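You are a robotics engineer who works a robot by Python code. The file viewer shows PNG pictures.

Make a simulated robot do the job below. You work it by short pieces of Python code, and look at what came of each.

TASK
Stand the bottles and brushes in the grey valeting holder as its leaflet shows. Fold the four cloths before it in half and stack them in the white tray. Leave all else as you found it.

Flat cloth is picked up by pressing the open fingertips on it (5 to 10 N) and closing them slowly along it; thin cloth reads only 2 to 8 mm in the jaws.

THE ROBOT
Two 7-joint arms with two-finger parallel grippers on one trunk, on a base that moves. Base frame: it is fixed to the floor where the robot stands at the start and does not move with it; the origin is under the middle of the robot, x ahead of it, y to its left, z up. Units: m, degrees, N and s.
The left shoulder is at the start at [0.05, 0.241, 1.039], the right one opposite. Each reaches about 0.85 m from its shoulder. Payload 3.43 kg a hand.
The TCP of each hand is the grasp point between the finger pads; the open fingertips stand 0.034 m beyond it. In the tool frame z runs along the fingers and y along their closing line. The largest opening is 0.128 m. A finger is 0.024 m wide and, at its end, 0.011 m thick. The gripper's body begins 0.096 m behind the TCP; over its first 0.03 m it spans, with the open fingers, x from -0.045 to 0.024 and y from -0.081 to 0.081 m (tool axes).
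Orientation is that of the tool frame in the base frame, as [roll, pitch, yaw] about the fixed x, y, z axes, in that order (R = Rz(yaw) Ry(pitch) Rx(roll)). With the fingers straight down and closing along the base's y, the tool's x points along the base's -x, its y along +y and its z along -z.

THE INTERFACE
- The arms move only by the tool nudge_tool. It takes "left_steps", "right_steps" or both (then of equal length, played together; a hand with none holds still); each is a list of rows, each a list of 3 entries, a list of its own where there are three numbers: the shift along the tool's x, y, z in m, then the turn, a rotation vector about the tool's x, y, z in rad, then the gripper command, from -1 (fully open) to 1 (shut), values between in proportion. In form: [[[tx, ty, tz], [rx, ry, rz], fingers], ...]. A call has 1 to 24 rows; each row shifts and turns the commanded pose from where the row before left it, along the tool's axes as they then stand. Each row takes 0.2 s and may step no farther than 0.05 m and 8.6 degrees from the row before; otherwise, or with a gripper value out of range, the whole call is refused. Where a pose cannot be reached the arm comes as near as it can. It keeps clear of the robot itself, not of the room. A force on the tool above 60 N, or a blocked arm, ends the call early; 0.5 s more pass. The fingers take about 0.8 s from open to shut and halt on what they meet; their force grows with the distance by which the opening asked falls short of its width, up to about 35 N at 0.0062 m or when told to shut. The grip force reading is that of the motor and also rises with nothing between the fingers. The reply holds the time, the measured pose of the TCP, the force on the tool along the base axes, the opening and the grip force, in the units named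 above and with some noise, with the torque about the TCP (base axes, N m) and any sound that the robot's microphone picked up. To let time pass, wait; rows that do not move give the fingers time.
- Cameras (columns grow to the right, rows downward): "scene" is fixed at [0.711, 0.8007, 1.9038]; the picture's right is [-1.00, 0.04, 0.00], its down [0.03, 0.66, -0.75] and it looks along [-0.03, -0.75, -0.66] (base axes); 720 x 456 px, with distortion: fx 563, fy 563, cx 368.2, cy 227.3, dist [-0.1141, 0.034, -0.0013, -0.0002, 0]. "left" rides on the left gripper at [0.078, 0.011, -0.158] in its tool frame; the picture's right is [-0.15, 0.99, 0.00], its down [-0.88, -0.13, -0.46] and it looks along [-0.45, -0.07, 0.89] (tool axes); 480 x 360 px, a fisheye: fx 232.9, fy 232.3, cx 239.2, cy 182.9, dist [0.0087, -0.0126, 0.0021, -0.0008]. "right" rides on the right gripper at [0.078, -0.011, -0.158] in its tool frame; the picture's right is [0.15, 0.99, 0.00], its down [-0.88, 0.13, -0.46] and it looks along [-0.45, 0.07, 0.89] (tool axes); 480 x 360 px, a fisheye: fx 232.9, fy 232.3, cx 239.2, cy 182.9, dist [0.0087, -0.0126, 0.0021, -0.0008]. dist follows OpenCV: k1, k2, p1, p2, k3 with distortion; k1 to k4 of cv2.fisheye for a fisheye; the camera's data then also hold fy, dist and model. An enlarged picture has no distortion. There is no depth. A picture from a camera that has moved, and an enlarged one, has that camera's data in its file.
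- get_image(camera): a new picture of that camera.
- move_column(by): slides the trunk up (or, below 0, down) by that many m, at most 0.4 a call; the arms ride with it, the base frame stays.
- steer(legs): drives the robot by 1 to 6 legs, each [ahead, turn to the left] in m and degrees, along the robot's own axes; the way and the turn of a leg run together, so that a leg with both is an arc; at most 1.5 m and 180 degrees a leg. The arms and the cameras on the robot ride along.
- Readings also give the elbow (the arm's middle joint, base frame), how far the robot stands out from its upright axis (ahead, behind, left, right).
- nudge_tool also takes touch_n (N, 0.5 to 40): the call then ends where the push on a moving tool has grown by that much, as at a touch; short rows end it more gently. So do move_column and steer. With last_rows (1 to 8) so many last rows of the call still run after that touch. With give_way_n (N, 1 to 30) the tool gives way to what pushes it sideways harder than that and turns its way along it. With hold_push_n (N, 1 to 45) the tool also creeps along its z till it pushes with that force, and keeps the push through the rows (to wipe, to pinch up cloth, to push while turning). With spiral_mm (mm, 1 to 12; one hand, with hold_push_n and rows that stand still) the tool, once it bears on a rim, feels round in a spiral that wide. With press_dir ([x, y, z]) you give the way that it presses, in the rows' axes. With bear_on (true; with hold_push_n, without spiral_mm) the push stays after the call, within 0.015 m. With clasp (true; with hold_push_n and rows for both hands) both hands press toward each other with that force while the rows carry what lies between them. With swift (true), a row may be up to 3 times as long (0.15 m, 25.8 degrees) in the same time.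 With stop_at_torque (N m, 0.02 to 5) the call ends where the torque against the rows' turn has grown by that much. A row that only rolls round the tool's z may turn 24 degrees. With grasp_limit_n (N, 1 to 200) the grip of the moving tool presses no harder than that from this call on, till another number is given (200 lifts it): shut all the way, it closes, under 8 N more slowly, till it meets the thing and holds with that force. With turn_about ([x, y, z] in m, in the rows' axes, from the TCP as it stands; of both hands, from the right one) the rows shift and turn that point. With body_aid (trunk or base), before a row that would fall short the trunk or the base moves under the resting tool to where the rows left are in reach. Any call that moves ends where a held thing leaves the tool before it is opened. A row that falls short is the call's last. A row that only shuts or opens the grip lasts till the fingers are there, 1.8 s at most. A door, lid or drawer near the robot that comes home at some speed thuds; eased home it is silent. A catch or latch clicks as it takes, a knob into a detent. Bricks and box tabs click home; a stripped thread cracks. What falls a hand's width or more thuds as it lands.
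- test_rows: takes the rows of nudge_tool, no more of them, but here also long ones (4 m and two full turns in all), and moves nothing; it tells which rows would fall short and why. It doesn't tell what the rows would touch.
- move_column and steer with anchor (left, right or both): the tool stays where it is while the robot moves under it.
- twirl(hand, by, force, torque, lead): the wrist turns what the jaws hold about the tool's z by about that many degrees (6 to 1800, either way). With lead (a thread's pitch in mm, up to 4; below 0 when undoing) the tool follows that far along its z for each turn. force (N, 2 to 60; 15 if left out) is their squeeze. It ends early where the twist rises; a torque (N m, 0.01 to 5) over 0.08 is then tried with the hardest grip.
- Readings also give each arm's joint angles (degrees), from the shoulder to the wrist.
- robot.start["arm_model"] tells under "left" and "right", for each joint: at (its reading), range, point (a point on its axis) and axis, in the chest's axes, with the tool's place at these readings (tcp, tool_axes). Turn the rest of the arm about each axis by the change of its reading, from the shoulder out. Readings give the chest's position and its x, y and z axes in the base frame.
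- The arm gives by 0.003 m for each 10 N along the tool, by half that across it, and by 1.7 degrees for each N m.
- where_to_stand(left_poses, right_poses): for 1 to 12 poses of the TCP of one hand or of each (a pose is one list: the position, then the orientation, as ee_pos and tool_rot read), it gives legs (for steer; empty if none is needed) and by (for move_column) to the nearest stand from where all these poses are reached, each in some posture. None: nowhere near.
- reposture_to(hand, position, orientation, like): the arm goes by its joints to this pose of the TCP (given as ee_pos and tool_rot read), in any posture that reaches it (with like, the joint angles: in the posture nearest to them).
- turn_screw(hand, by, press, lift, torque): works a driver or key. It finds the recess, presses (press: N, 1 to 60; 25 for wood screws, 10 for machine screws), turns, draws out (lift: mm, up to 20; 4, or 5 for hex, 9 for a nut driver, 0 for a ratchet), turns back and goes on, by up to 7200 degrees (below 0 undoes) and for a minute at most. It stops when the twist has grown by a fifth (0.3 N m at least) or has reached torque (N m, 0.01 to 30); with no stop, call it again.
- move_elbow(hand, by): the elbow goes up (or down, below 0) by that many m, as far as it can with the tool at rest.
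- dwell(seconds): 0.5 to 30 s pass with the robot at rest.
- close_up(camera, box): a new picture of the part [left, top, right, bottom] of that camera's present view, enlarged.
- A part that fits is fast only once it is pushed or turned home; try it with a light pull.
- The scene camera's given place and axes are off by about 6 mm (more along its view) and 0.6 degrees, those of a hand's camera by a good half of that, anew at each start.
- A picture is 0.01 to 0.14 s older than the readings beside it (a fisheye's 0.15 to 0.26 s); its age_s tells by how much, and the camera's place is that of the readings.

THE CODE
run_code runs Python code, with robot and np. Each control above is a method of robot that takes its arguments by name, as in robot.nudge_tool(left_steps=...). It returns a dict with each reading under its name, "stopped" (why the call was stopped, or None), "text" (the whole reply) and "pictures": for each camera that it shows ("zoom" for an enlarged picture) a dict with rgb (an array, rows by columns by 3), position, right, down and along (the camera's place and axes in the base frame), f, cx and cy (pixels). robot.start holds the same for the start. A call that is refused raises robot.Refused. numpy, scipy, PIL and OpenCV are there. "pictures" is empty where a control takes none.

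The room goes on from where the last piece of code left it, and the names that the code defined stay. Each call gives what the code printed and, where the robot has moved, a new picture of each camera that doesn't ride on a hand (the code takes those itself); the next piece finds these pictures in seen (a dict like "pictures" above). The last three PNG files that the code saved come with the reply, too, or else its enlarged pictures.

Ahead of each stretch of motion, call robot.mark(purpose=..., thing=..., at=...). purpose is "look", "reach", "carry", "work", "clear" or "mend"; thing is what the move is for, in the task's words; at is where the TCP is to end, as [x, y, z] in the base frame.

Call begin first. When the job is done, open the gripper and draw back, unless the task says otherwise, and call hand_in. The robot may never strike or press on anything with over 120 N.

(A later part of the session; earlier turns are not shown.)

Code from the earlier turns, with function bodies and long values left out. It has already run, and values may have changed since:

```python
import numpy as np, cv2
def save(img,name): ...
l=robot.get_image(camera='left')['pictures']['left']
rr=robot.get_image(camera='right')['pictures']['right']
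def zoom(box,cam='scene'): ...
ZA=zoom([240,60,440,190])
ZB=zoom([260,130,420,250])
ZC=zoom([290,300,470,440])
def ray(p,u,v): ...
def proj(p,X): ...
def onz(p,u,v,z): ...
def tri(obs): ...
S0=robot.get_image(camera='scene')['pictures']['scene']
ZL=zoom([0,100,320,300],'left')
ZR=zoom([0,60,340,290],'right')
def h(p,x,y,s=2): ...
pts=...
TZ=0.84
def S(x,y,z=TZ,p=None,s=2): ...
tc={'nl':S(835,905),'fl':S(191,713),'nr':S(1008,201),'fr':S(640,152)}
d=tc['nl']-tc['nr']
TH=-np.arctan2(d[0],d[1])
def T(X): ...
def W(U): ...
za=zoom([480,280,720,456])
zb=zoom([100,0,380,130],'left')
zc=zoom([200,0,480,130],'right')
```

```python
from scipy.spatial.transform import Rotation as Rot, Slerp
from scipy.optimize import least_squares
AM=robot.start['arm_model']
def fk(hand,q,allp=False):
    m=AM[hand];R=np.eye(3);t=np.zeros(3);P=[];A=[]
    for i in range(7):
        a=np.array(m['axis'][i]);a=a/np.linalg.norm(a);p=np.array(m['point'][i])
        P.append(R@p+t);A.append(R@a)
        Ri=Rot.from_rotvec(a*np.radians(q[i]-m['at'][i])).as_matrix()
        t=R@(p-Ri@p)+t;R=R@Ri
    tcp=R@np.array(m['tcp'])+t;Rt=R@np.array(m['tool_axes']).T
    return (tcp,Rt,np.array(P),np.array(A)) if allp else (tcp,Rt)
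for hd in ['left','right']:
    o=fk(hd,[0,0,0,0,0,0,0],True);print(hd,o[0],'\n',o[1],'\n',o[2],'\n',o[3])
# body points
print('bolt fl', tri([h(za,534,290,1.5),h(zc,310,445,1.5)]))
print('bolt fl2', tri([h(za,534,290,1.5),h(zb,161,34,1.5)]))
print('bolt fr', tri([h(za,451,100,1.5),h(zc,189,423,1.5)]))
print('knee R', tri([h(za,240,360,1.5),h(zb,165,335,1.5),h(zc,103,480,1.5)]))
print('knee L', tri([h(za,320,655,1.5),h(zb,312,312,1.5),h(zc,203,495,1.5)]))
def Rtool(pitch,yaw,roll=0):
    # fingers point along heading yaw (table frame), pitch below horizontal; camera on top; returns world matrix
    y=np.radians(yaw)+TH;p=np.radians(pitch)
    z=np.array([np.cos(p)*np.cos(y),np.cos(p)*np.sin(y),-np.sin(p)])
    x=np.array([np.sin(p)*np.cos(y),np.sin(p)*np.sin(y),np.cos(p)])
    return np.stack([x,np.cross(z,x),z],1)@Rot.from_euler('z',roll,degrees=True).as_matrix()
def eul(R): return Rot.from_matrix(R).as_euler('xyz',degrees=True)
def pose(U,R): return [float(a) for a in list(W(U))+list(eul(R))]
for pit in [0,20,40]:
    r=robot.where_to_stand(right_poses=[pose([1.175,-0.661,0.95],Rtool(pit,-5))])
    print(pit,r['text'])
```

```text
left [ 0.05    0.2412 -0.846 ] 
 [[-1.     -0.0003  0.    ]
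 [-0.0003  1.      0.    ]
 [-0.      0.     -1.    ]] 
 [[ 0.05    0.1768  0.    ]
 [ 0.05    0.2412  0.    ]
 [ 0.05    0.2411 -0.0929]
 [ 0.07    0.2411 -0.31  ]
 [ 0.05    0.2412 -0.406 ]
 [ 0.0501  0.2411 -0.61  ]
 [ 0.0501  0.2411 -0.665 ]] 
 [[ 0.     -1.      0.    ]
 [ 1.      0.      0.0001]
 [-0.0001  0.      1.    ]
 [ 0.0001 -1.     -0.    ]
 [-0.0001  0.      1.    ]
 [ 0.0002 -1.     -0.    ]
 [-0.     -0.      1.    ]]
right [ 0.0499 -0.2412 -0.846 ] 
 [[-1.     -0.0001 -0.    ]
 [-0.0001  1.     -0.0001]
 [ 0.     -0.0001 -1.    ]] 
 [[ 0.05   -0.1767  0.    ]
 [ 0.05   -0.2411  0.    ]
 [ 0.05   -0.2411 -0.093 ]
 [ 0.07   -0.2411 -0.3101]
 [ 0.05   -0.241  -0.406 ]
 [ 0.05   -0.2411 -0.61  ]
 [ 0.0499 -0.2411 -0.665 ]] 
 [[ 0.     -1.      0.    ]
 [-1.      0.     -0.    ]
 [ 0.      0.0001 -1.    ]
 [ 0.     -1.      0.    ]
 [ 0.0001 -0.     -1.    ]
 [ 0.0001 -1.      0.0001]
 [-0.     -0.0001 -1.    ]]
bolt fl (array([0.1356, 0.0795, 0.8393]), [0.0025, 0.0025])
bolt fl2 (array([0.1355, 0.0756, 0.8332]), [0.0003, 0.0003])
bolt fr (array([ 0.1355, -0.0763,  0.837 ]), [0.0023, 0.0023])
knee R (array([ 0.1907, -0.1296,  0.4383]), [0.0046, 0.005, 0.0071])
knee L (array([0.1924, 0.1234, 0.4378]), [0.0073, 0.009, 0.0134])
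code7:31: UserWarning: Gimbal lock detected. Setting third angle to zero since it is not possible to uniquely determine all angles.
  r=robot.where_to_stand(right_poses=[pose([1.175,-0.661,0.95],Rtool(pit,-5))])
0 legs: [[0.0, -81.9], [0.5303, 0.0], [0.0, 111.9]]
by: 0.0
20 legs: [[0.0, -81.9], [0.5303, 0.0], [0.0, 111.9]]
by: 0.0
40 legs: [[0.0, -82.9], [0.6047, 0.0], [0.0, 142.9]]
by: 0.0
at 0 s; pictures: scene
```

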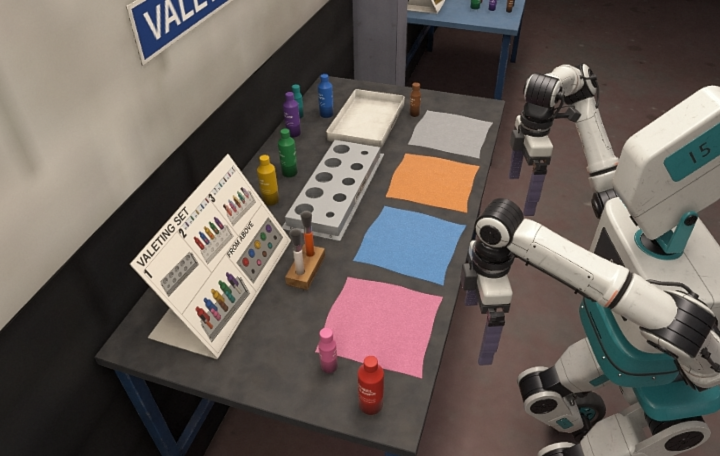

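```python
for x,y in [(451,100),(534,290),(597,355),(732,371),(441,110),(500,280),(545,360),(600,395),(700,405)]:
    X=S(x,y,0.835,za,1.5);print((x,y),X,np.hypot(X[0],X[1]))
def width(p,x0,x1,y,z,s=2):
    a=S(x0,y,z,p,s);b=S(x1,y,z,p,s);return np.linalg.norm(a-b)
print('hole big',width(ZB,533,668,360,.878),'mid',width(ZB,736,837,393,.878),'small',width(ZB,613,681,643,.878))
print('yellow',width(ZB,93,226,300,.955),'cap',width(ZB,109,184,212,.995),'pink',width(ZC,328,441,290,.925),'cap',width(ZC,335,419,210,.965))
ZD=zoom([262,200,382,300]);ZE=zoom([235,140,335,215]);ZF=zoom([275,65,375,145])
for i,z in enumerate([ZD,ZE,ZF]):
    save(cv2.resize(z['rgb'],None,fx=2,fy=2,interpolation=cv2.INTER_CUBIC),f'z{i}.png')
```

```text
(451, 100) [ 0.137  -0.0779  0.835 ] 0.15761423844613737
(534, 290) [0.1361 0.0766 0.835 ] 0.15617212761527402
(597, 355) [0.1147 0.1247 0.835 ] 0.1693911972480591
(732, 371) [0.0373 0.1391 0.835 ] 0.1439720995374238
(441, 110) [ 0.1467 -0.0695  0.835 ] 0.16235630502137674
(500, 280) [0.1548 0.0684 0.835 ] 0.16920865841300253
(545, 360) [0.1477 0.1268 0.835 ] 0.1946490677010026
(600, 395) [0.1236 0.152  0.835 ] 0.19589079652867686
(700, 405) [0.0665 0.1612 0.835 ] 0.1743368020990954
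hole big 0.05441393168761613 mid 0.04031913113182854 small 0.025306326671667583
yellow 0.050472733769460494 cap 0.02799833006000183 pink 0.03779822129031335 cap 0.02751141474967881
at 0 s; pictures: z0.png, z1.png, z2.png
```

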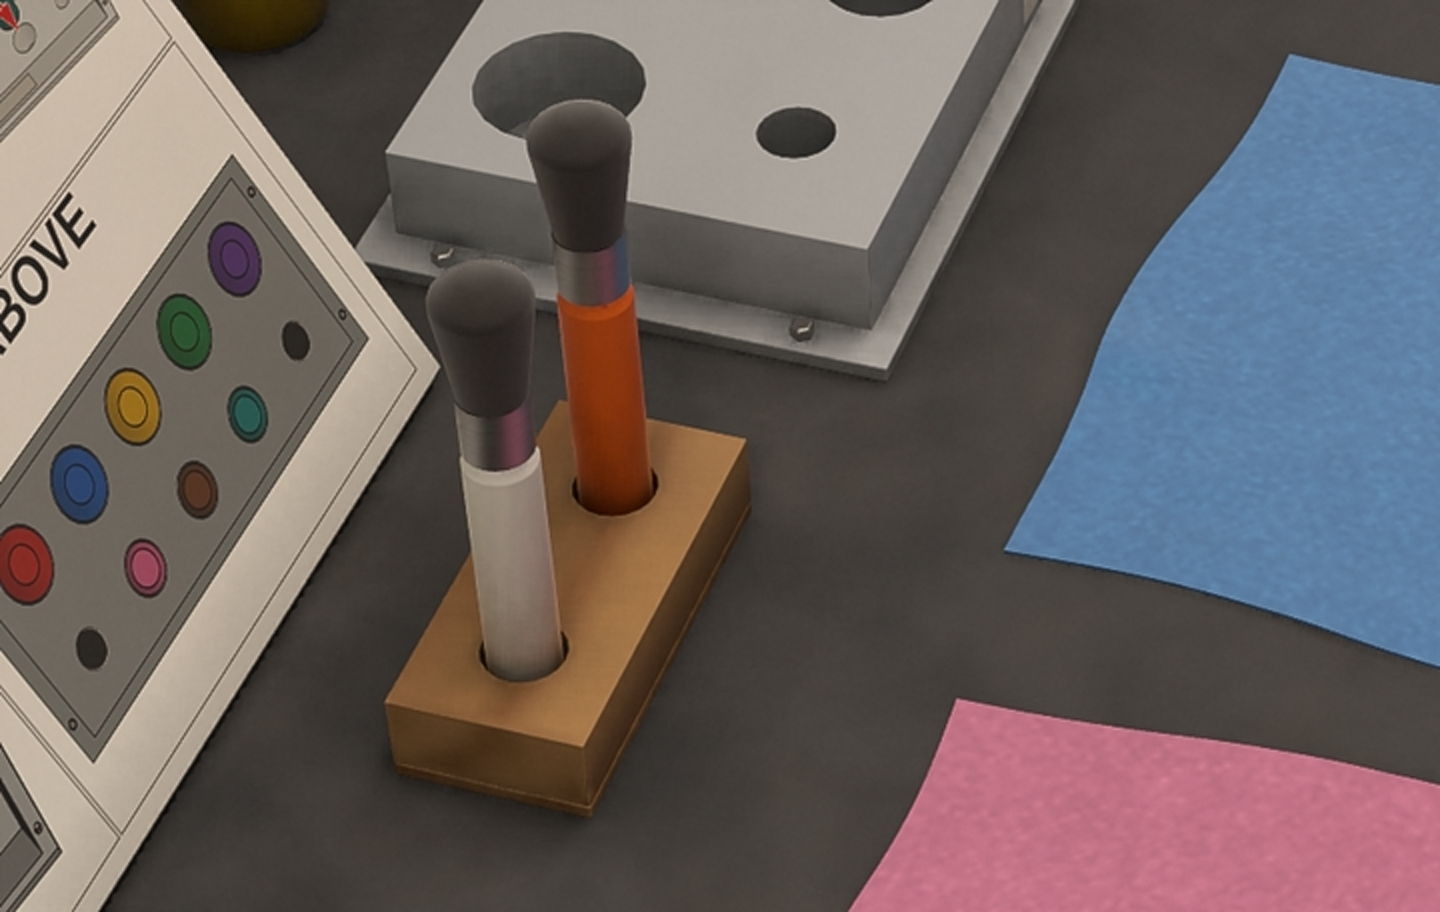

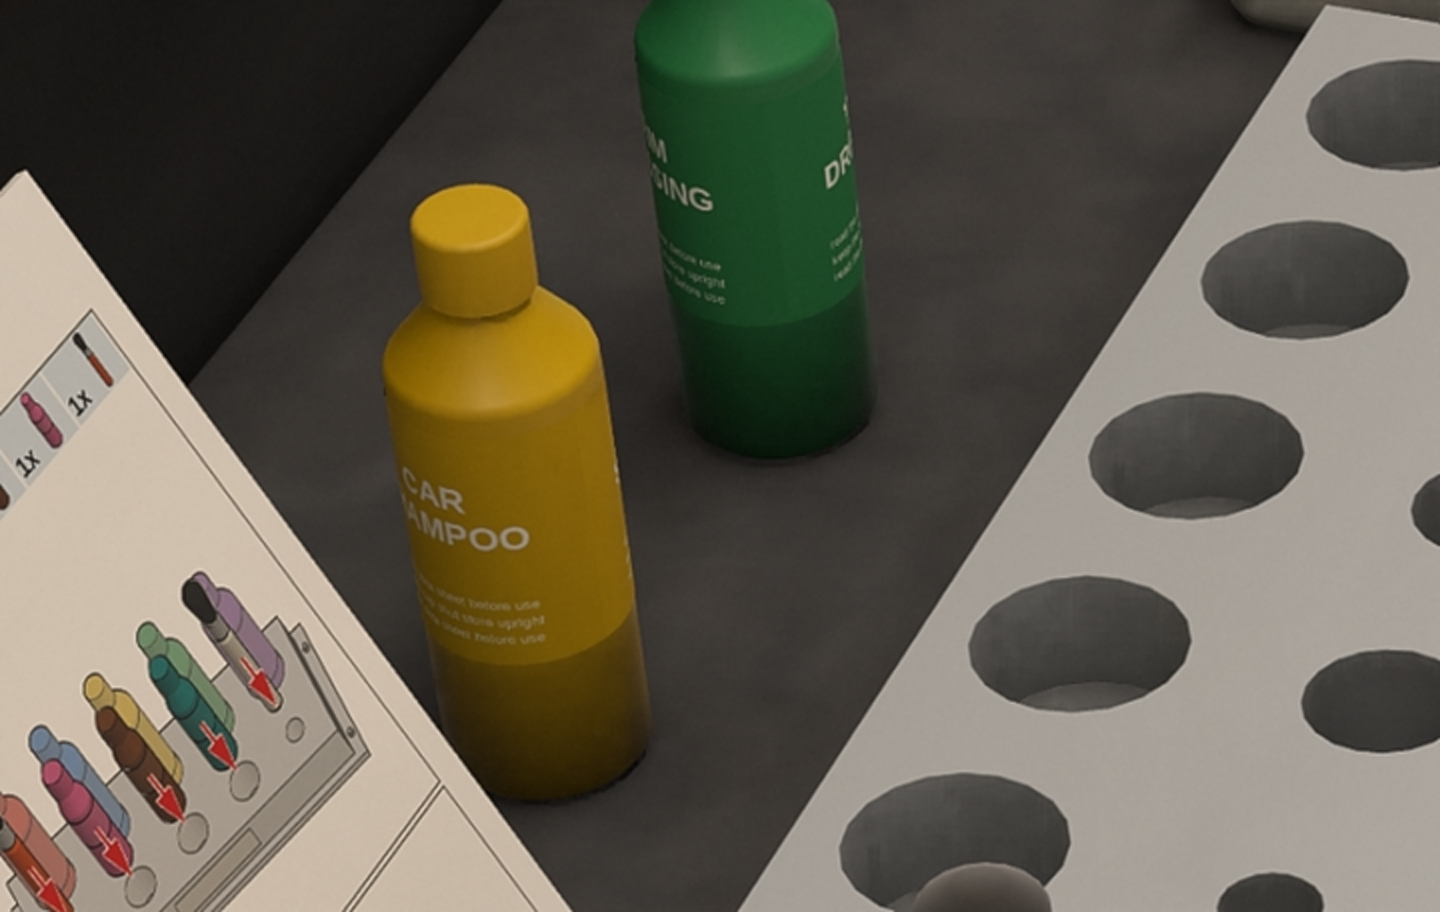

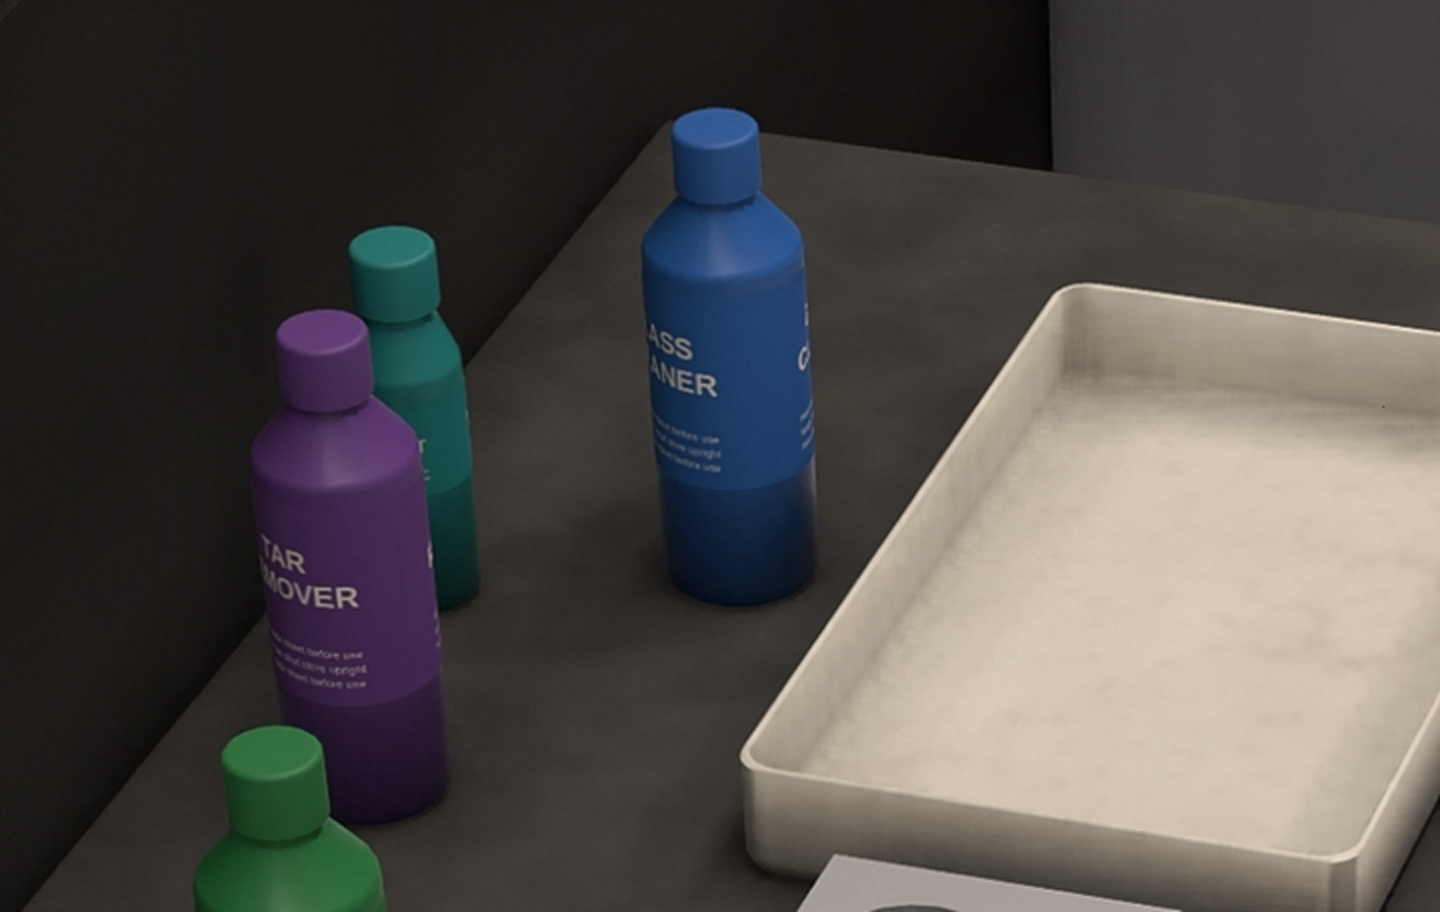

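```python
import warnings; warnings.filterwarnings('ignore')
def legs_end(legs,x=0,y=0,hd=0):
    hd=np.radians(hd)
    for d,a in legs:
        a=np.radians(a)
        if abs(a)<1e-6: x+=d*np.cos(hd);y+=d*np.sin(hd)
        else: x+=d/a*(np.sin(hd+a)-np.sin(hd));y+=-d/a*(np.cos(hd+a)-np.cos(hd))
        hd+=a
    return x,y,np.degrees(hd)
print('brush w',T(S(523,652,.87,ZD)),'o',T(S(615,487,.87,ZD)))
for uu in [1.0,1.05,1.08,1.11,1.14,1.17,1.2]:
    r=robot.where_to_stand(right_poses=[pose([uu,-0.55,1.0],Rtool(15,0))],left_poses=[pose([uu,-0.07,1.0],Rtool(15,0))])
    if r.get('legs') is not None:
        x,y,hd=legs_end(r['legs']);print(uu,T([x,y,0]),hd-np.degrees(TH),r['by'])
    else: print(uu,r['text'])
for uu in [1.1,1.15,1.2,1.25,1.3]:
    r=robot.where_to_stand(right_poses=[pose([uu,-0.55,1.0],Rtool(15,0))])
    if r.get('legs') is not None:
        x,y,hd=legs_end(r['legs']);print(uu,T([x,y,0]),hd-np.degrees(TH),r['by'])
    else: print(uu,r['text'])
```

```text
brush w [0.861  0.0906 0.87  ] o [0.8603 0.0216 0.87  ]
1.0 [ 0.2865 -0.1385  0.    ] 4.188447682742437 0.0
1.05 [ 0.3112 -0.2092  0.    ] 4.188447682742437 0.1
1.08 [ 0.3112 -0.2092  0.    ] 4.188447682742437 0.1
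1.11 [ 0.3112 -0.2092  0.    ] 4.188447682742437 0.1
1.14 legs: None
by: None
1.17 legs: None
by: None
1.2 legs: None
by: None
1.1 [ 0.2649 -0.3049  0.    ] 19.18844768274244 0.0
1.15 [ 0.219  -0.4002  0.    ] 49.188447682742435 0.0
1.2 [ 0.2893 -0.3758  0.    ] 79.18844768274245 0.0
1.25 [ 0.2893 -0.3758  0.    ] 79.18844768274245 0.0
1.3 [ 0.2893 -0.3758  0.    ] 79.18844768274245 0.0
at 0 s; pictures: scene
```

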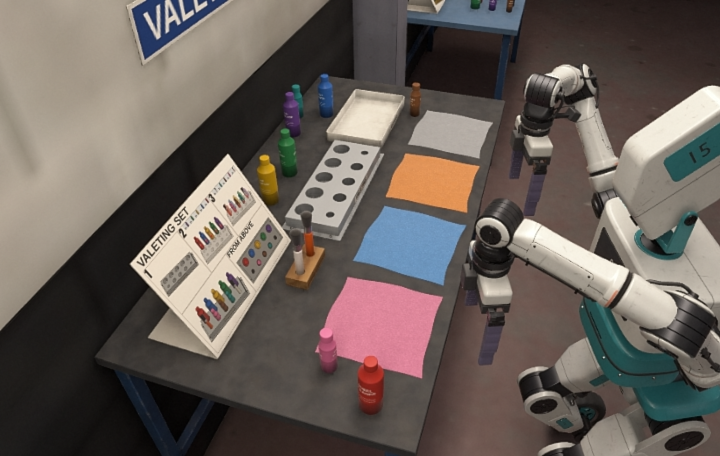

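```python
ST=dict(robot.start)
def upd(r):
    global ST
    for k,v in r.items():
        if k not in('pictures',): ST[k]=v
    return r
def cur(hand):
    return np.array(ST[hand+'_ee_pos']),Rot.from_euler('xyz',ST[hand+'_tool_rot'],degrees=True).as_matrix()
def base():
    c=np.array(ST['chest position']);ax=np.array(ST['chest axes'])
    return T(c),np.degrees(np.arctan2(ax[0][1],ax[0][0])-TH)
def show(r=None):
    print('stopped',ST.get('stopped'),'clock',ST['clock'],'base',*base())
    for hd in['left','right']:
        p,R=cur(hd);z=T(R[:,2])
        print(hd,T(p),'pitch %.1f yaw %.1f'%(np.degrees(-np.arcsin(z[2])),np.degrees(np.arctan2(z[1],z[0]))),'F',ST[hd+'_contact_force'],'M',ST[hd+'_moment'],'open',ST[hd+'_opening'],ST[hd+'_gripper_force'],'q',ST[hd+'_joint angles'],'elb',T(ST[hd+'_elbow']))
tg=W([0.275,-0.35,0]);hf=10+np.degrees(TH)
def res(x):
    e=legs_end([[0,x[0]],[x[1],0],[0.2*np.radians(hf-x[0]),hf-x[0]]]);return [e[0]-tg[0],e[1]-tg[1]]
x=least_squares(res,[-95,.2]).x
legs=[[0,float(x[0])],[float(x[1]),0],[float(0.2*np.radians(hf-x[0])),float(hf-x[0])]];print(legs)
Rz=Rot.from_euler('z',hf,degrees=True).as_matrix()
robot.mark(purpose='reach',thing='green bottle',at=[float(a) for a in tg+Rz@cur('right')[0]])
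r=upd(robot.steer(legs=legs));print(r['text']);show()
```

```text
[[0, -96.27704260158276], [0.20285614369529223, 0], [0.30399654445387353, 87.08859491884033]]
clock: 9.5
left_ee_pos: [0.6277, -0.368, 1.1041]
left_tool_rot: [-180.0, 0.1, 167.7]
left_contact_force: [0.9, 0.5, -0.9]
left_moment: [-0.08, 0.02, 0.15]
left_opening: 0.128
left_gripper_force: 0.1
left_joint angles: [143.1, 18.6, -125.1, 66.3, -40.4, 100.3, -143.6]
left_elbow: [0.425, -0.157, 1.271]
right_ee_pos: [0.3854, -0.6852, 1.1384]
right_tool_rot: [179.9, 0.0, 167.5]
right_contact_force: [1.8, 0.6, 1.9]
right_moment: [-0.01, 0.19, 0.04]
right_opening: 0.128
right_gripper_force: 0.1
right_joint angles: [159.8, 39.8, -114.4, 98.4, -36.0, 107.1, -124.6]
right_elbow: [0.171, -0.869, 1.27]
trunk travel left (down, up): [-0.21, 0.191]
robot x, y, heading: [0.1236, -0.4234, -12.5]
stands out: [0.53, 0.28, 0.4, 0.5]
chest position: [0.1218, -0.4219, 1.0387]
chest axes: [[0.9765, -0.2155, 0.0003], [0.2155, 0.9765, 0.0], [-0.0003, 0.0001, 1.0]]
cut short: leg 3
stopped None clock 9.5 base [ 0.2537 -0.3584  1.0387] 6.74353741603379
left [ 0.7138 -0.1412  1.1041] pitch 89.9 yaw 6.9 F [0.9, 0.5, -0.9] M [-0.08, 0.02, 0.15] open 0.128 0.1 q [143.1, 18.6, -125.1, 66.3, -40.4, 100.3, -143.6] elb [ 0.453  -0.0086  1.271 ]
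right [ 0.5892 -0.5205  1.1384] pitch 89.9 yaw 96.7 F [1.8, 0.6, 1.9] M [-0.01, 0.19, 0.04] open 0.128 0.1 q [159.8, 39.8, -114.4, 98.4, -36.0, 107.1, -124.6] elb [ 0.4471 -0.7645  1.27  ]
at 10 s; pictures: scene
```

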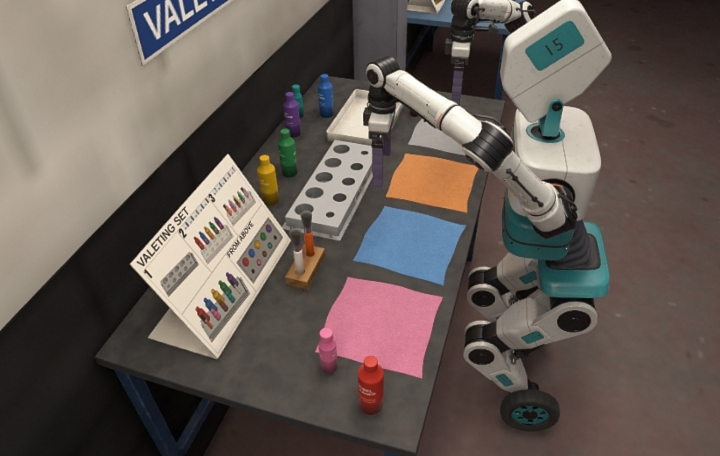

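```python
print({k:v for k,v in r.items() if k not in ('pictures','text')})
L1=robot.get_image(camera='left')['pictures']['left'];R1=robot.get_image(camera='right')['pictures']['right']
for i,z in enumerate([L1,R1]):
    save(cv2.resize(z['rgb'],None,fx=2.5,fy=2.5,interpolation=cv2.INTER_CUBIC),f'z{i}.png')
z=zoom([440,150,620,330]);save(cv2.resize(z['rgb'],None,fx=2,fy=2,interpolation=cv2.INTER_CUBIC),'z2.png')
```

```text
{'stopped': None, 'clock': 9.5, 'left_ee_pos': [0.6277, -0.368, 1.1041], 'left_tool_rot': [-180.0, 0.1, 167.7], 'left_contact_force': [0.9, 0.5, -0.9], 'left_moment': [-0.08, 0.02, 0.15], 'left_opening': 0.128, 'left_gripper_force': 0.1, 'left_joint angles': [143.1, 18.6, -125.1, 66.3, -40.4, 100.3, -143.6], 'left_elbow': [0.425, -0.157, 1.271], 'right_ee_pos': [0.3854, -0.6852, 1.1384], 'right_tool_rot': [179.9, 0.0, 167.5], 'right_contact_force': [1.8, 0.6, 1.9], 'right_moment': [-0.01, 0.19, 0.04], 'right_opening': 0.128, 'right_gripper_force': 0.1, 'right_joint angles': [159.8, 39.8, -114.4, 98.4, -36.0, 107.1, -124.6], 'right_elbow': [0.171, -0.869, 1.27], 'trunk travel left (down, up)': [-0.21, 0.191], 'robot x, y, heading': [0.1236, -0.4234, -12.5], 'stands out': [0.53, 0.28, 0.4, 0.5], 'chest position': [0.1218, -0.4219, 1.0387], 'chest axes': [[0.9765, -0.2155, 0.0003], [0.2155, 0.9765, 0.0], [-0.0003, 0.0001, 1.0]], 'cut short': 'leg 3'}
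at 10 s; pictures: z0.png, z1.png, z2.png
```

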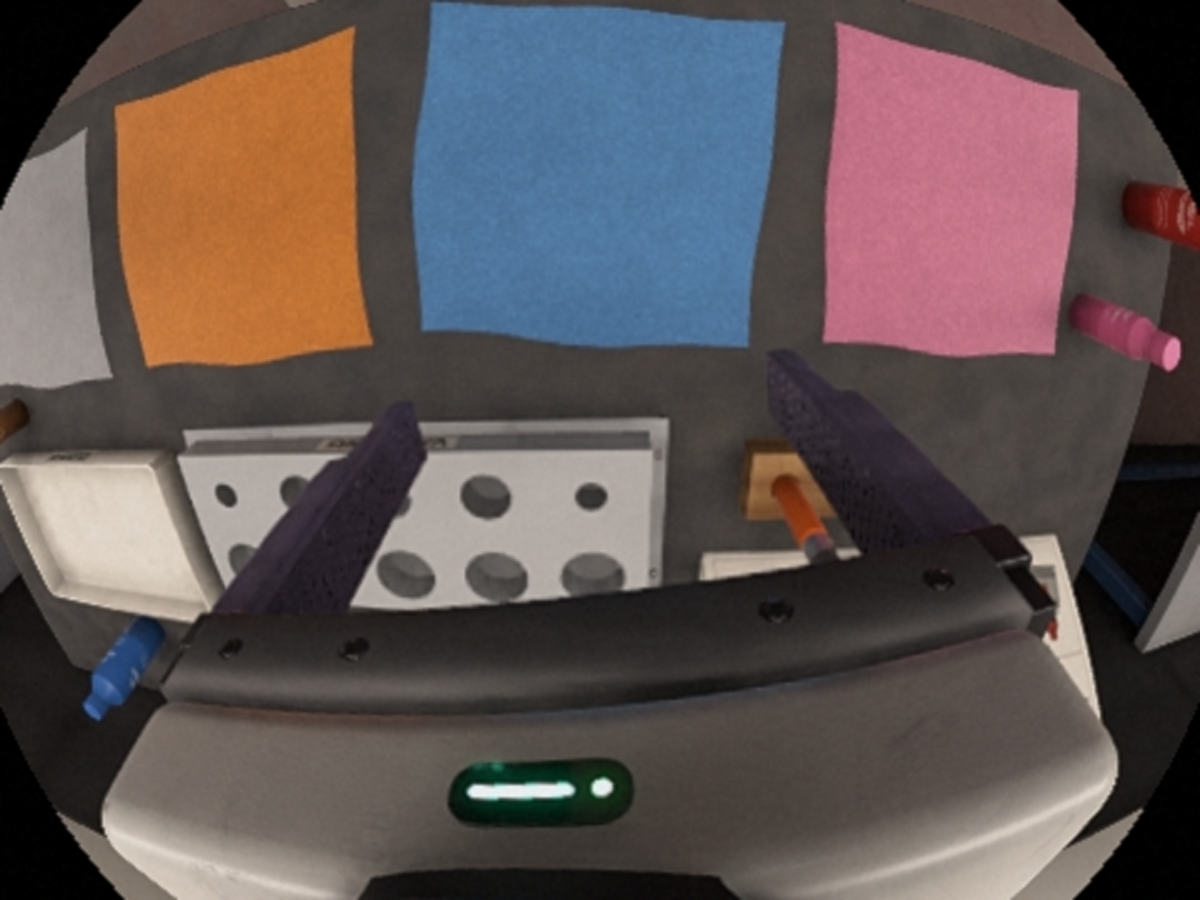

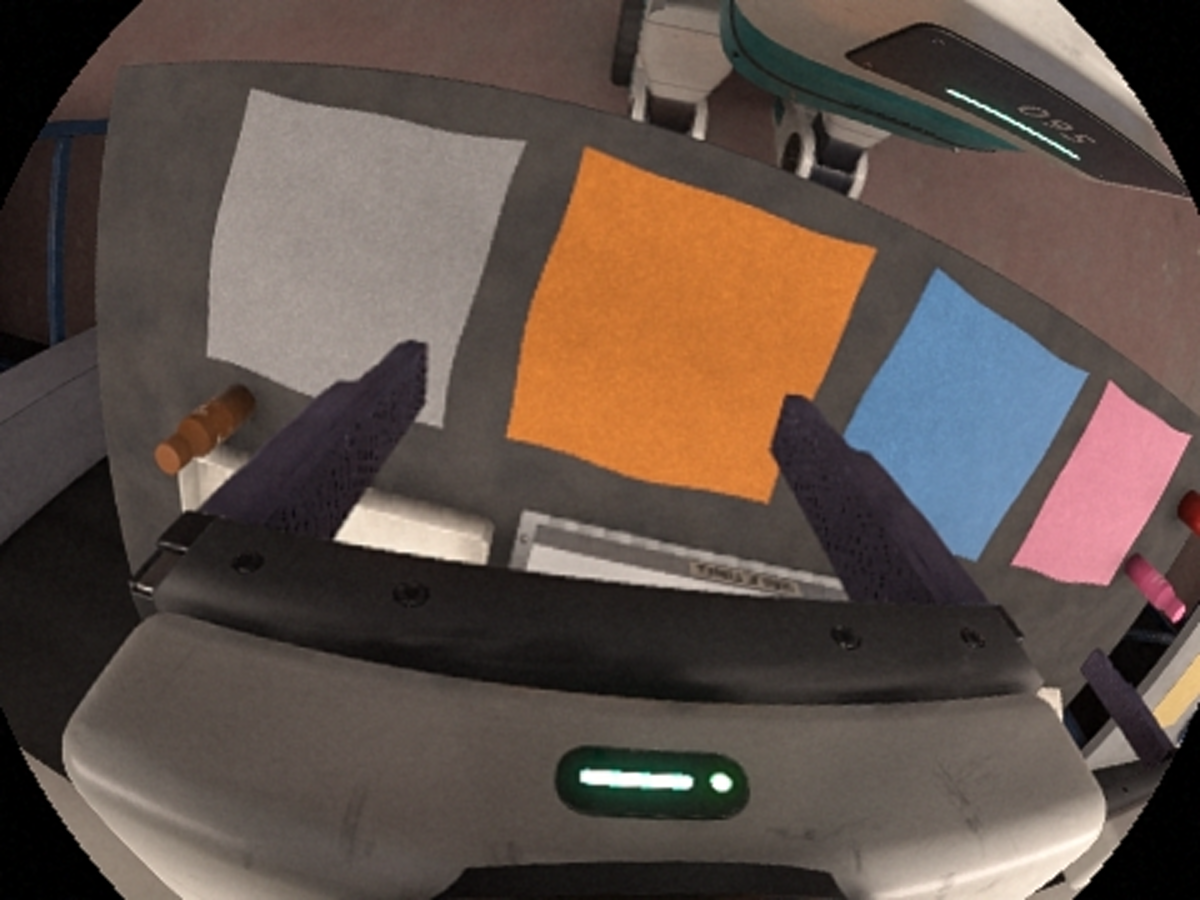

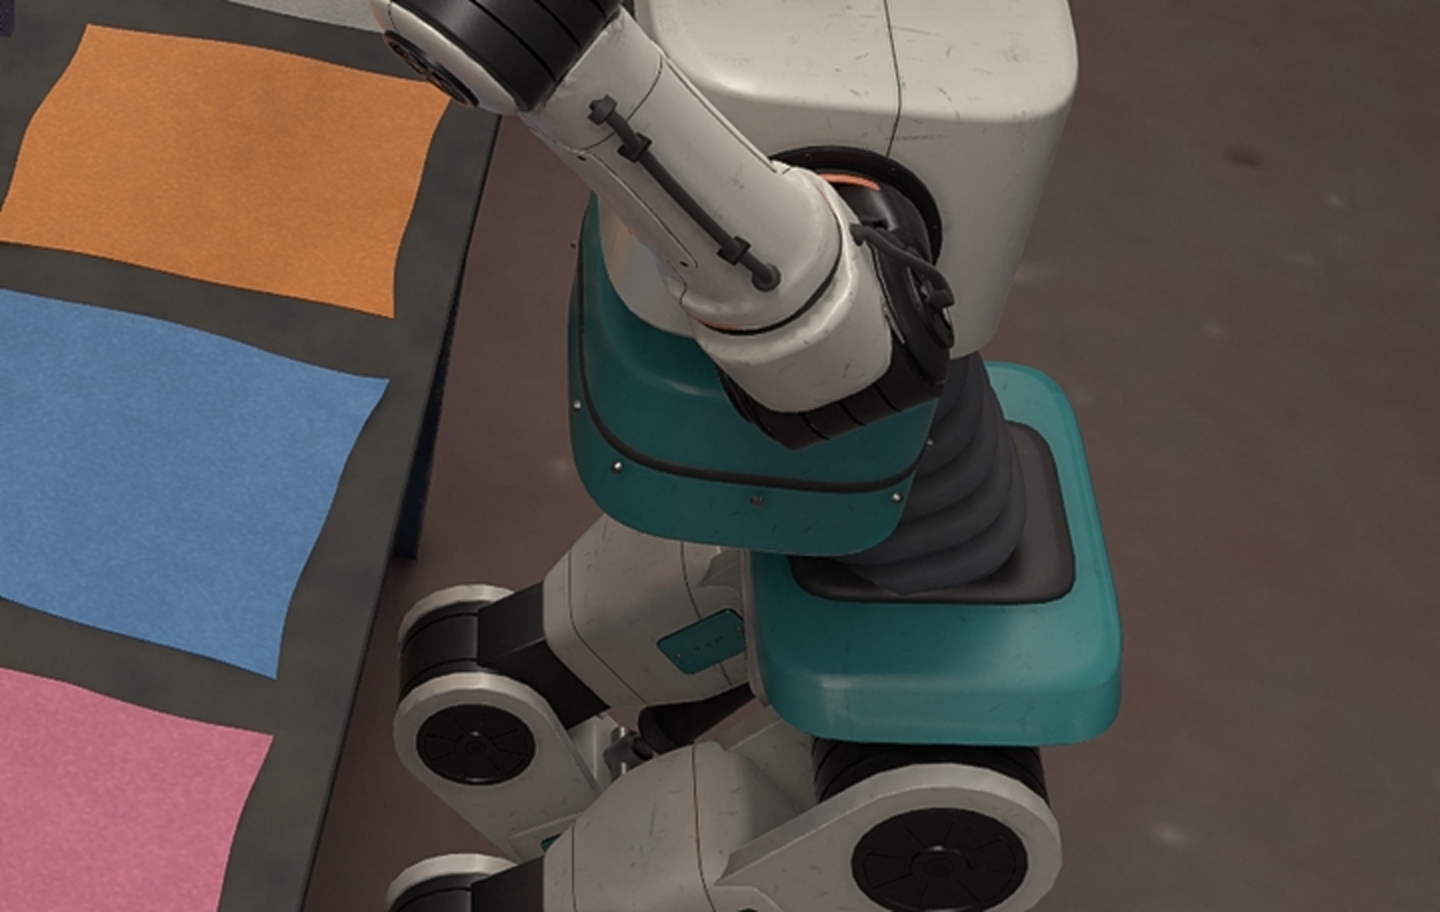

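```python
from scipy import ndimage as ndi
FULL={}
def fullpic(cam):
    p=robot.get_image(camera=cam)['pictures'][cam];FULL[cam]=p;return p
def zoom_at(cam,X,half,full=None):
    p=full or FULL[cam];H,Wd=p['rgb'].shape[:2]
    u,v=proj(p,X)
    if not(0<=u<Wd and 0<=v<H): return None
    box=[max(0,u-half),max(0,v-half),min(Wd,u+half),min(H,v+half)]
    try: return zoom([int(round(b)) for b in box],cam)
    except robot.Refused as e: print('ref',e);return None
# first guesses (table frame)
LM={k:S(x,y) for k,(x,y) in dict(pnl=(843,751),pnr=(885,594),pfl=(631,705),pfr=(695,555),bnl=(887,568),bnr=(931,451),bfl=(708,520),bfr=(770,413),onl=(934,423),onr=(958,333),ofl=(773,391),ofr=(811,307),gnl=(959,315),gnr=(985,243),gfl=(817,283),gfr=(856,222)).items()}
for c in['scene','left','right']: fullpic(c)
for i in range(3):
    p=robot.get_image(camera='left')['pictures']['left'];print(p['position'],p['right'],p['along'])
def montage(ims,name,cols=6,sz=240):
    rows=(len(ims)+cols-1)//cols;M=np.zeros((rows*sz,cols*sz,3),np.uint8)
    for i,im in enumerate(ims):
        hh,ww=im.shape[:2];s=sz/max(hh,ww);im=cv2.resize(im,(int(ww*s),int(hh*s)),interpolation=cv2.INTER_AREA)
        M[(i//cols)*sz:(i//cols)*sz+im.shape[0],(i%cols)*sz:(i%cols)*sz+im.shape[1]]=im
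    save(M,name)
CZ={}
for c in['scene','left','right']:
    ims=[]
    for k,X in LM.items():
        z=zoom_at(c,X,25 if c!='scene' else 20)
        if z is None: continue
        CZ[c,k]=z;im=z['rgb'].copy();u,v=proj(z,X);cv2.circle(im,(int(u),int(v)),5,(255,255,0),2);cv2.putText(im,k,(10,40),0,1.4,(255,255,255),3);ims.append(im)
    print(c,z and (z['f'],z['rgb'].shape))
    montage(ims,c+'.png')
```

```text
[ 0.5534 -0.339   1.262 ] [ 0.3532  0.9355 -0.0012] [ 0.4271 -0.1624 -0.8895]
[ 0.5534 -0.339   1.262 ] [ 0.3532  0.9355 -0.0012] [ 0.4271 -0.1624 -0.8895]
[ 0.5534 -0.339   1.262 ] [ 0.3532  0.9355 -0.0012] [ 0.4271 -0.1624 -0.8895]
scene (6305.0, (456, 720, 3))
left (1053.3, (480, 480, 3))
right (1308.2, (480, 480, 3))
at 10 s; pictures: scene.png, left.png, right.png
```

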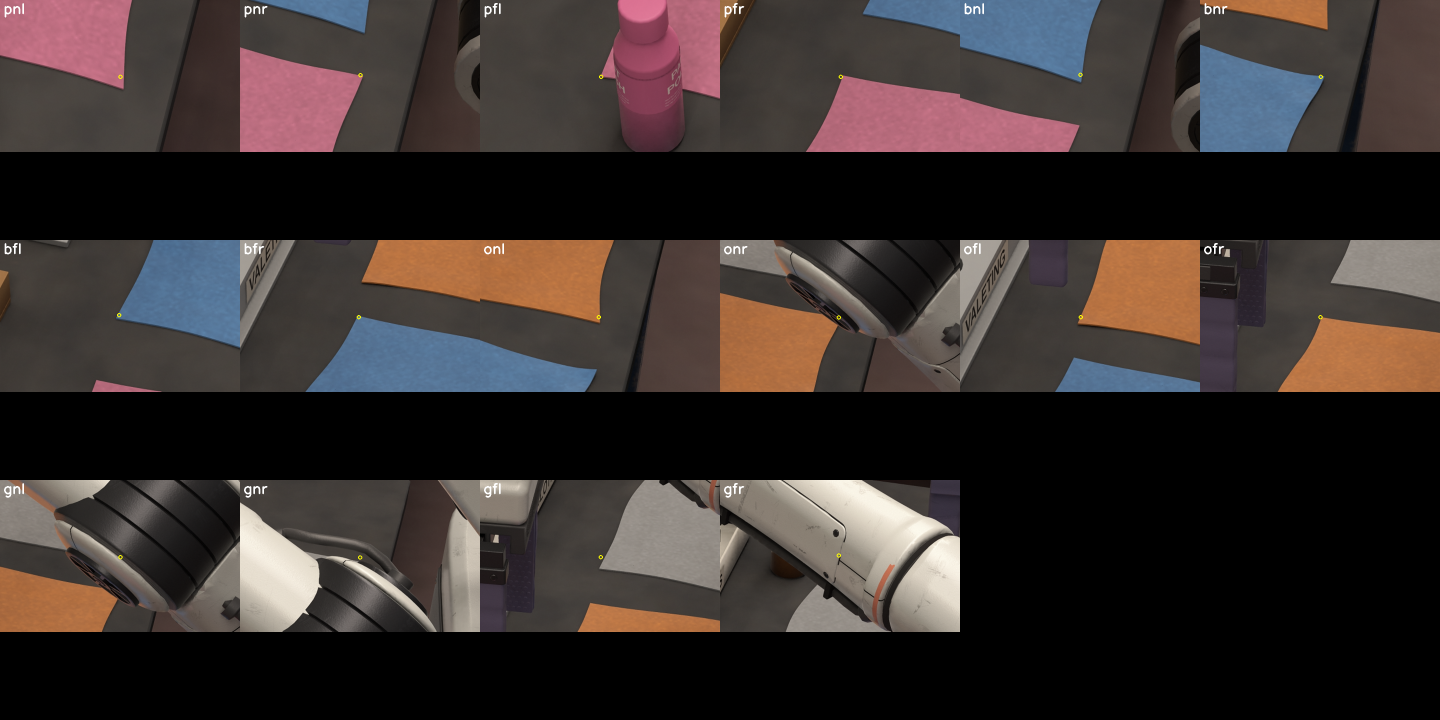

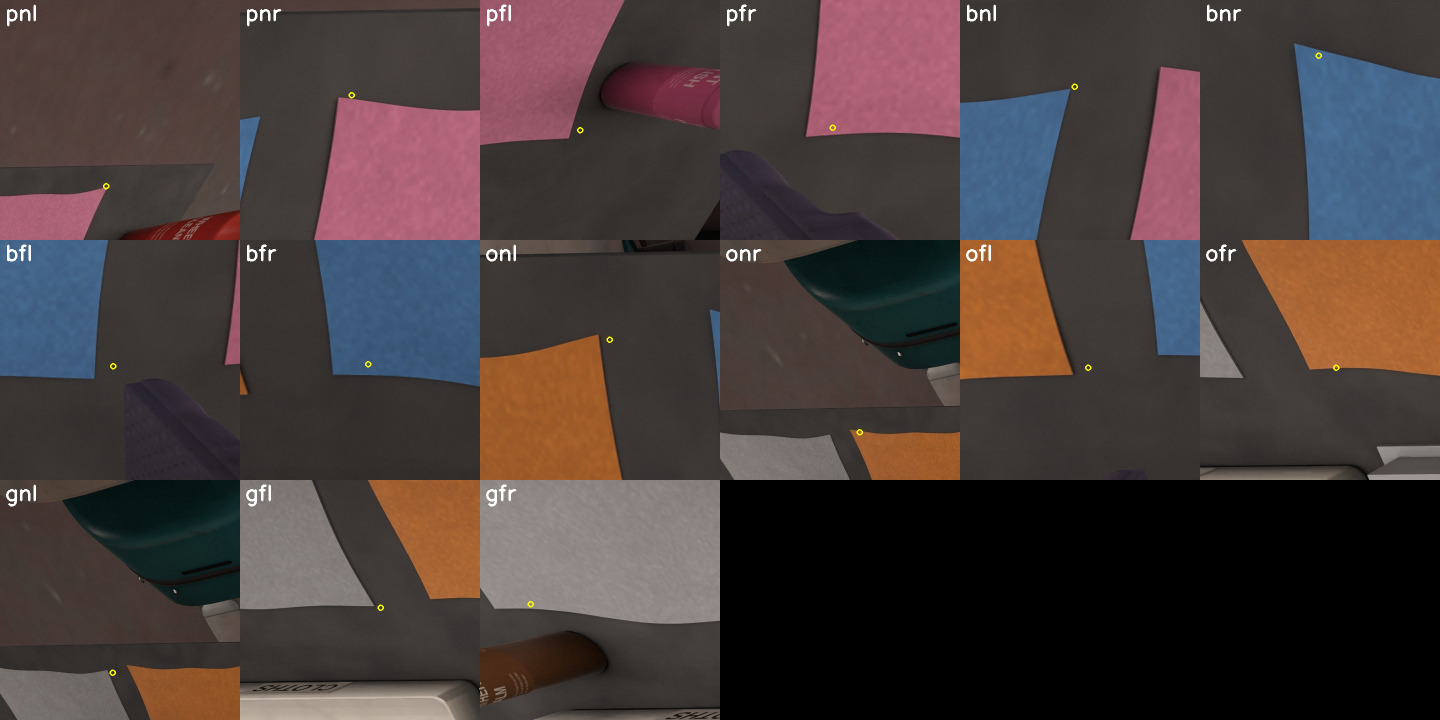

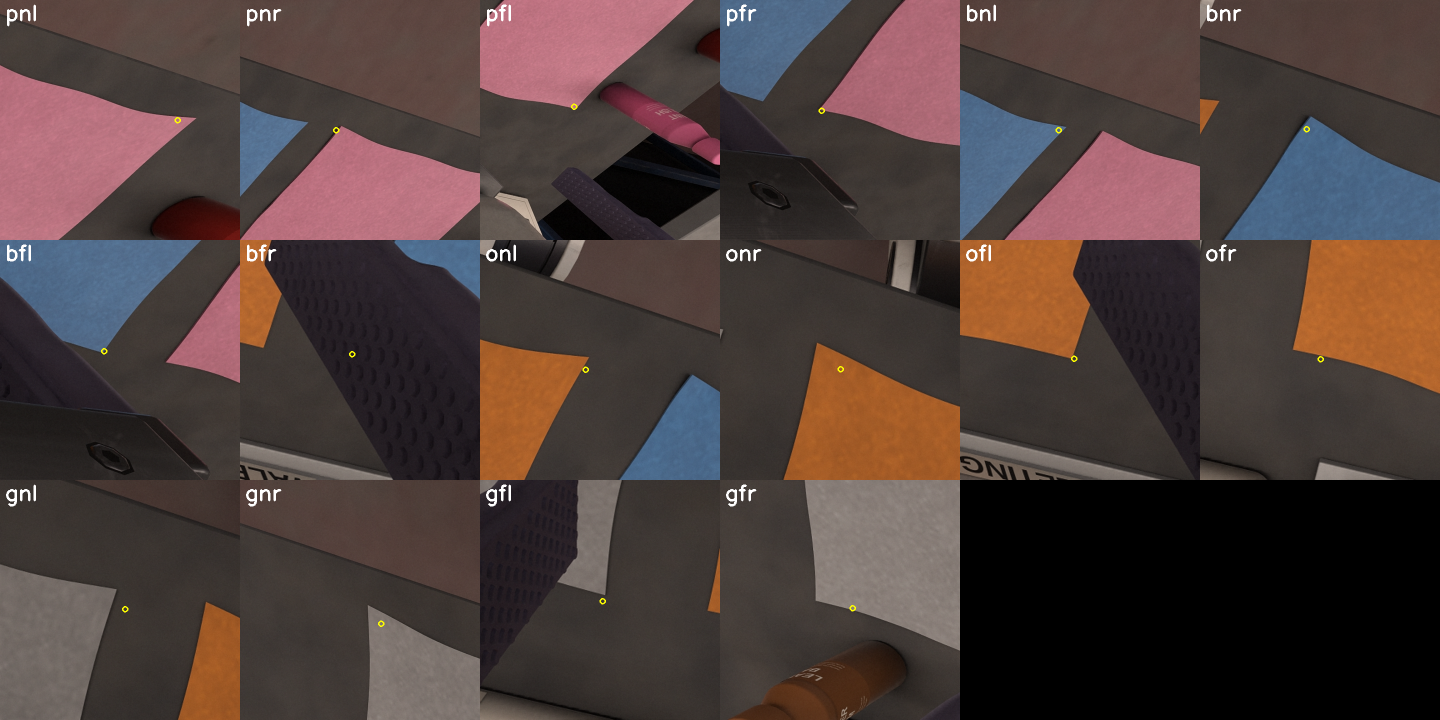

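```python
CAL={c:np.zeros(6) for c in['scene','left','right']}
def axes(p): return np.stack([p['right'],p['down'],p['along']],1)
def corr(p,cam,d=None):
    d=CAL[cam] if d is None else d
    A=axes(p);q=dict(p);q['position']=np.array(p['position'])+A@d[:3]
    B=A@Rot.from_rotvec(d[3:]).as_matrix();q['right'],q['down'],q['along']=B[:,0],B[:,1],B[:,2];return q
def camdir(p,u,v):
    return np.atleast_2d(ray(p,u,v))@np.linalg.inv(axes(p)).T
def clothmask(im,c):
    f=cv2.GaussianBlur(im.astype(np.float32),(0,0),1.0);R,G,B=f[...,0],f[...,1],f[...,2]
    if c=='p': return (R>120)&(R-G>35)&(B>G)
    if c=='b': return (B>85)&(B-R>22)
    if c=='o': return (R>115)&(R-B>50)&(G>B+8)
    return (G>92)&(abs(R-B)<25)
def corner(z,cam,k,X):
    m=clothmask(z['rgb'],k[0]).astype(np.uint8)
    cs,_=cv2.findContours(m,cv2.RETR_EXTERNAL,cv2.CHAIN_APPROX_NONE)
    cs=[c[:,0] for c in cs if len(c)>60]
    if not cs: return None
    c=np.concatenate(cs).astype(float);zc=corr(z,cam)
    P=T(onz(zc,c[:,0],c[:,1],X[2]))[:,:2];x=T(X)[:2]
    dg=np.array([-1 if k[1]=='n' else 1,1 if k[2]=='l' else -1])/2**.5
    near=np.linalg.norm(P-x,axis=1)<0.016
    if near.sum()<10: return None
    i=np.argmax(np.where(near,P@dg,-9));c0=P[i];d=P-c0;r=np.linalg.norm(d,axis=1)
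    sel=(r>0.002)&(r<0.011);a=sel&(abs(d[:,0])>1.7*abs(d[:,1]));b=sel&(abs(d[:,1])>1.7*abs(d[:,0]))
    if a.sum()<4 or b.sum()<4 or (a.sum()+b.sum())<0.9*sel.sum(): return None
    pa=np.polyfit(d[a,0],d[a,1],1);pb=np.polyfit(d[b,1],d[b,0],1)
    if np.std(np.polyval(pa,d[a,0])-d[a,1])>0.0005 or np.std(np.polyval(pb,d[b,1])-d[b,0])>0.0005: return None
    s=np.linalg.solve([[-pa[0],1],[1,-pb[0]]],[pa[1],pb[1]])
    if np.linalg.norm(s)>0.003: return None
    return proj(zc,W([*(c0+s),X[2]]))
OBS=[];VIEWS=[]
def newview(cam,p):
    if cam=='scene' and any(v[0]=='scene' for v in VIEWS): return [i for i,v in enumerate(VIEWS) if v[0]=='scene'][0]
    for i,v in enumerate(VIEWS):
        if v[0]==cam and np.allclose(v[1],p['position'],atol=1e-6) and np.allclose(v[2],axes(p),atol=1e-6): return i
    VIEWS.append((cam,np.array(p['position']),axes(p)));return len(VIEWS)-1
def addpt(cam,z,k,uv,sig=1.):
    OBS.append(dict(t='pt',view=newview(cam,z),k=k,d=camdir(z,*uv)[0],sig=sig))
ims=[]
for (c,k),z in CZ.items():
    uv=corner(z,c,k,LM[k])
    if uv is None: print('miss',c,k);continue
    addpt(c,z,k,uv)
    im=np.pad(z['rgb'],((40,40),(40,40),(0,0)));u,v=int(round(uv[0]))+40,int(round(uv[1]))+40
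    im=cv2.resize(im[v-30:v+30,u-30:u+30],(120,120));cv2.circle(im,(60,60),3,(255,255,0),1);cv2.putText(im,c[0]+k,(2,14),0,.5,(255,255,255),1);ims.append(im)
montage(ims,'m.png',cols=10,sz=120)
# holes
HZ=0.878
for i,(x,y) in enumerate([(449,607),(527,478),(600,360),(669,250),(733,147)]): LM['B%d'%i]=S(x,y,HZ,ZB)
for i,(x,y) in enumerate([(646,643),(719,514),(786,393),(849,281),(907,175)]): LM['F%d'%i]=S(x,y,HZ,ZB)
HR={'B':0.027,'M':0.02,'S':0.0125}
def hcls(k): return 'B' if k[0]=='B' else('S' if k in('F0','F4') else 'M')
def holepts(z,cam,k,win=0.008,cen=None):
    zc=corr(z,cam);g=cv2.GaussianBlur(z['rgb'].astype(np.float32),(0,0),1.0);gr=g.mean(2);sat=g.max(2)-g.min(2)
    X=LM[k] if cen is None else cen;r0=HR[hcls(k)];out=[]
    for a in np.linspace(0,2*np.pi,48,endpoint=False):
        rs=np.arange(max(r0-win,0.001),r0+win,0.0001);P=X+np.outer(rs,[np.cos(a),np.sin(a),0]);uv=proj(zc,P)
        if uv.min()<2 or uv[:,0].max()>gr.shape[1]-3 or uv[:,1].max()>gr.shape[0]-3: continue
        val=ndi.map_coordinates(gr,[uv[:,1],uv[:,0]],order=1);st=ndi.map_coordinates(sat,[uv[:,1],uv[:,0]],order=1)
        dv=ndi.gaussian_filter1d(val,2,order=1);i=np.argmax(dv)
        if i<8 or i>len(rs)-9: continue
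        if val[i+8]-val[i-8]<14 or val[i+8]<105 or st[i-8:i+9].max()>22 or val[i-8]<25: continue
        out.append(uv[i])
    return np.array(out)
def circfit(P,r):
    c=P.mean(0)
    s=least_squares(lambda c:np.linalg.norm(P-c,axis=1)-r,c,loss='cauchy',f_scale=0.0004);return s.x,s.fun
def addholes(cam,keys=None,win=0.012,minn=22):
    ims=[];fc=corr(FULL[cam],cam)
    for k in keys or [k for k in LM if k[0] in'BF']:
        X=LM[k];dist=np.linalg.norm(X-fc['position']);half=max(12,fc['f']*(HR[hcls(k)]+0.018)/dist)
        z=zoom_at(cam,X,half,fc)
        if z is None: continue
        cen=X.copy();ok=True
        for w in[win,0.003]:
            uv=holepts(z,cam,k,w,cen)
            if len(uv)<12: ok=False;break
            P=onz(corr(z,cam),uv[:,0],uv[:,1],X[2])[:,:2];cen[:2],f=circfit(P,HR[hcls(k)])
        im=z['rgb'].copy()
        if ok:
            uv=uv[abs(f-np.median(f))<0.0012];ok=len(uv)>=minn
        if ok:
            OBS.append(dict(t='circ',view=newview(cam,z),k=k,d=camdir(z,uv[:,0],uv[:,1]),sig=1.))
            for q in uv: cv2.circle(im,(int(q[0]),int(q[1])),3,(255,0,0),-1)
        cv2.putText(im,k,(10,40),0,1.4,(255,255,0),3);ims.append(im)
    return ims
montage(addholes('scene')+addholes('left'),'h.png',cols=5,sz=260)
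```

```text
miss scene pfl
miss scene onr
miss scene gnl
miss scene gnr
miss scene gfl
miss scene gfr
miss left onr
miss left ofr
miss left gfr
miss right bfr
miss right gfr
at 10 s; pictures: m.png, h.png
```

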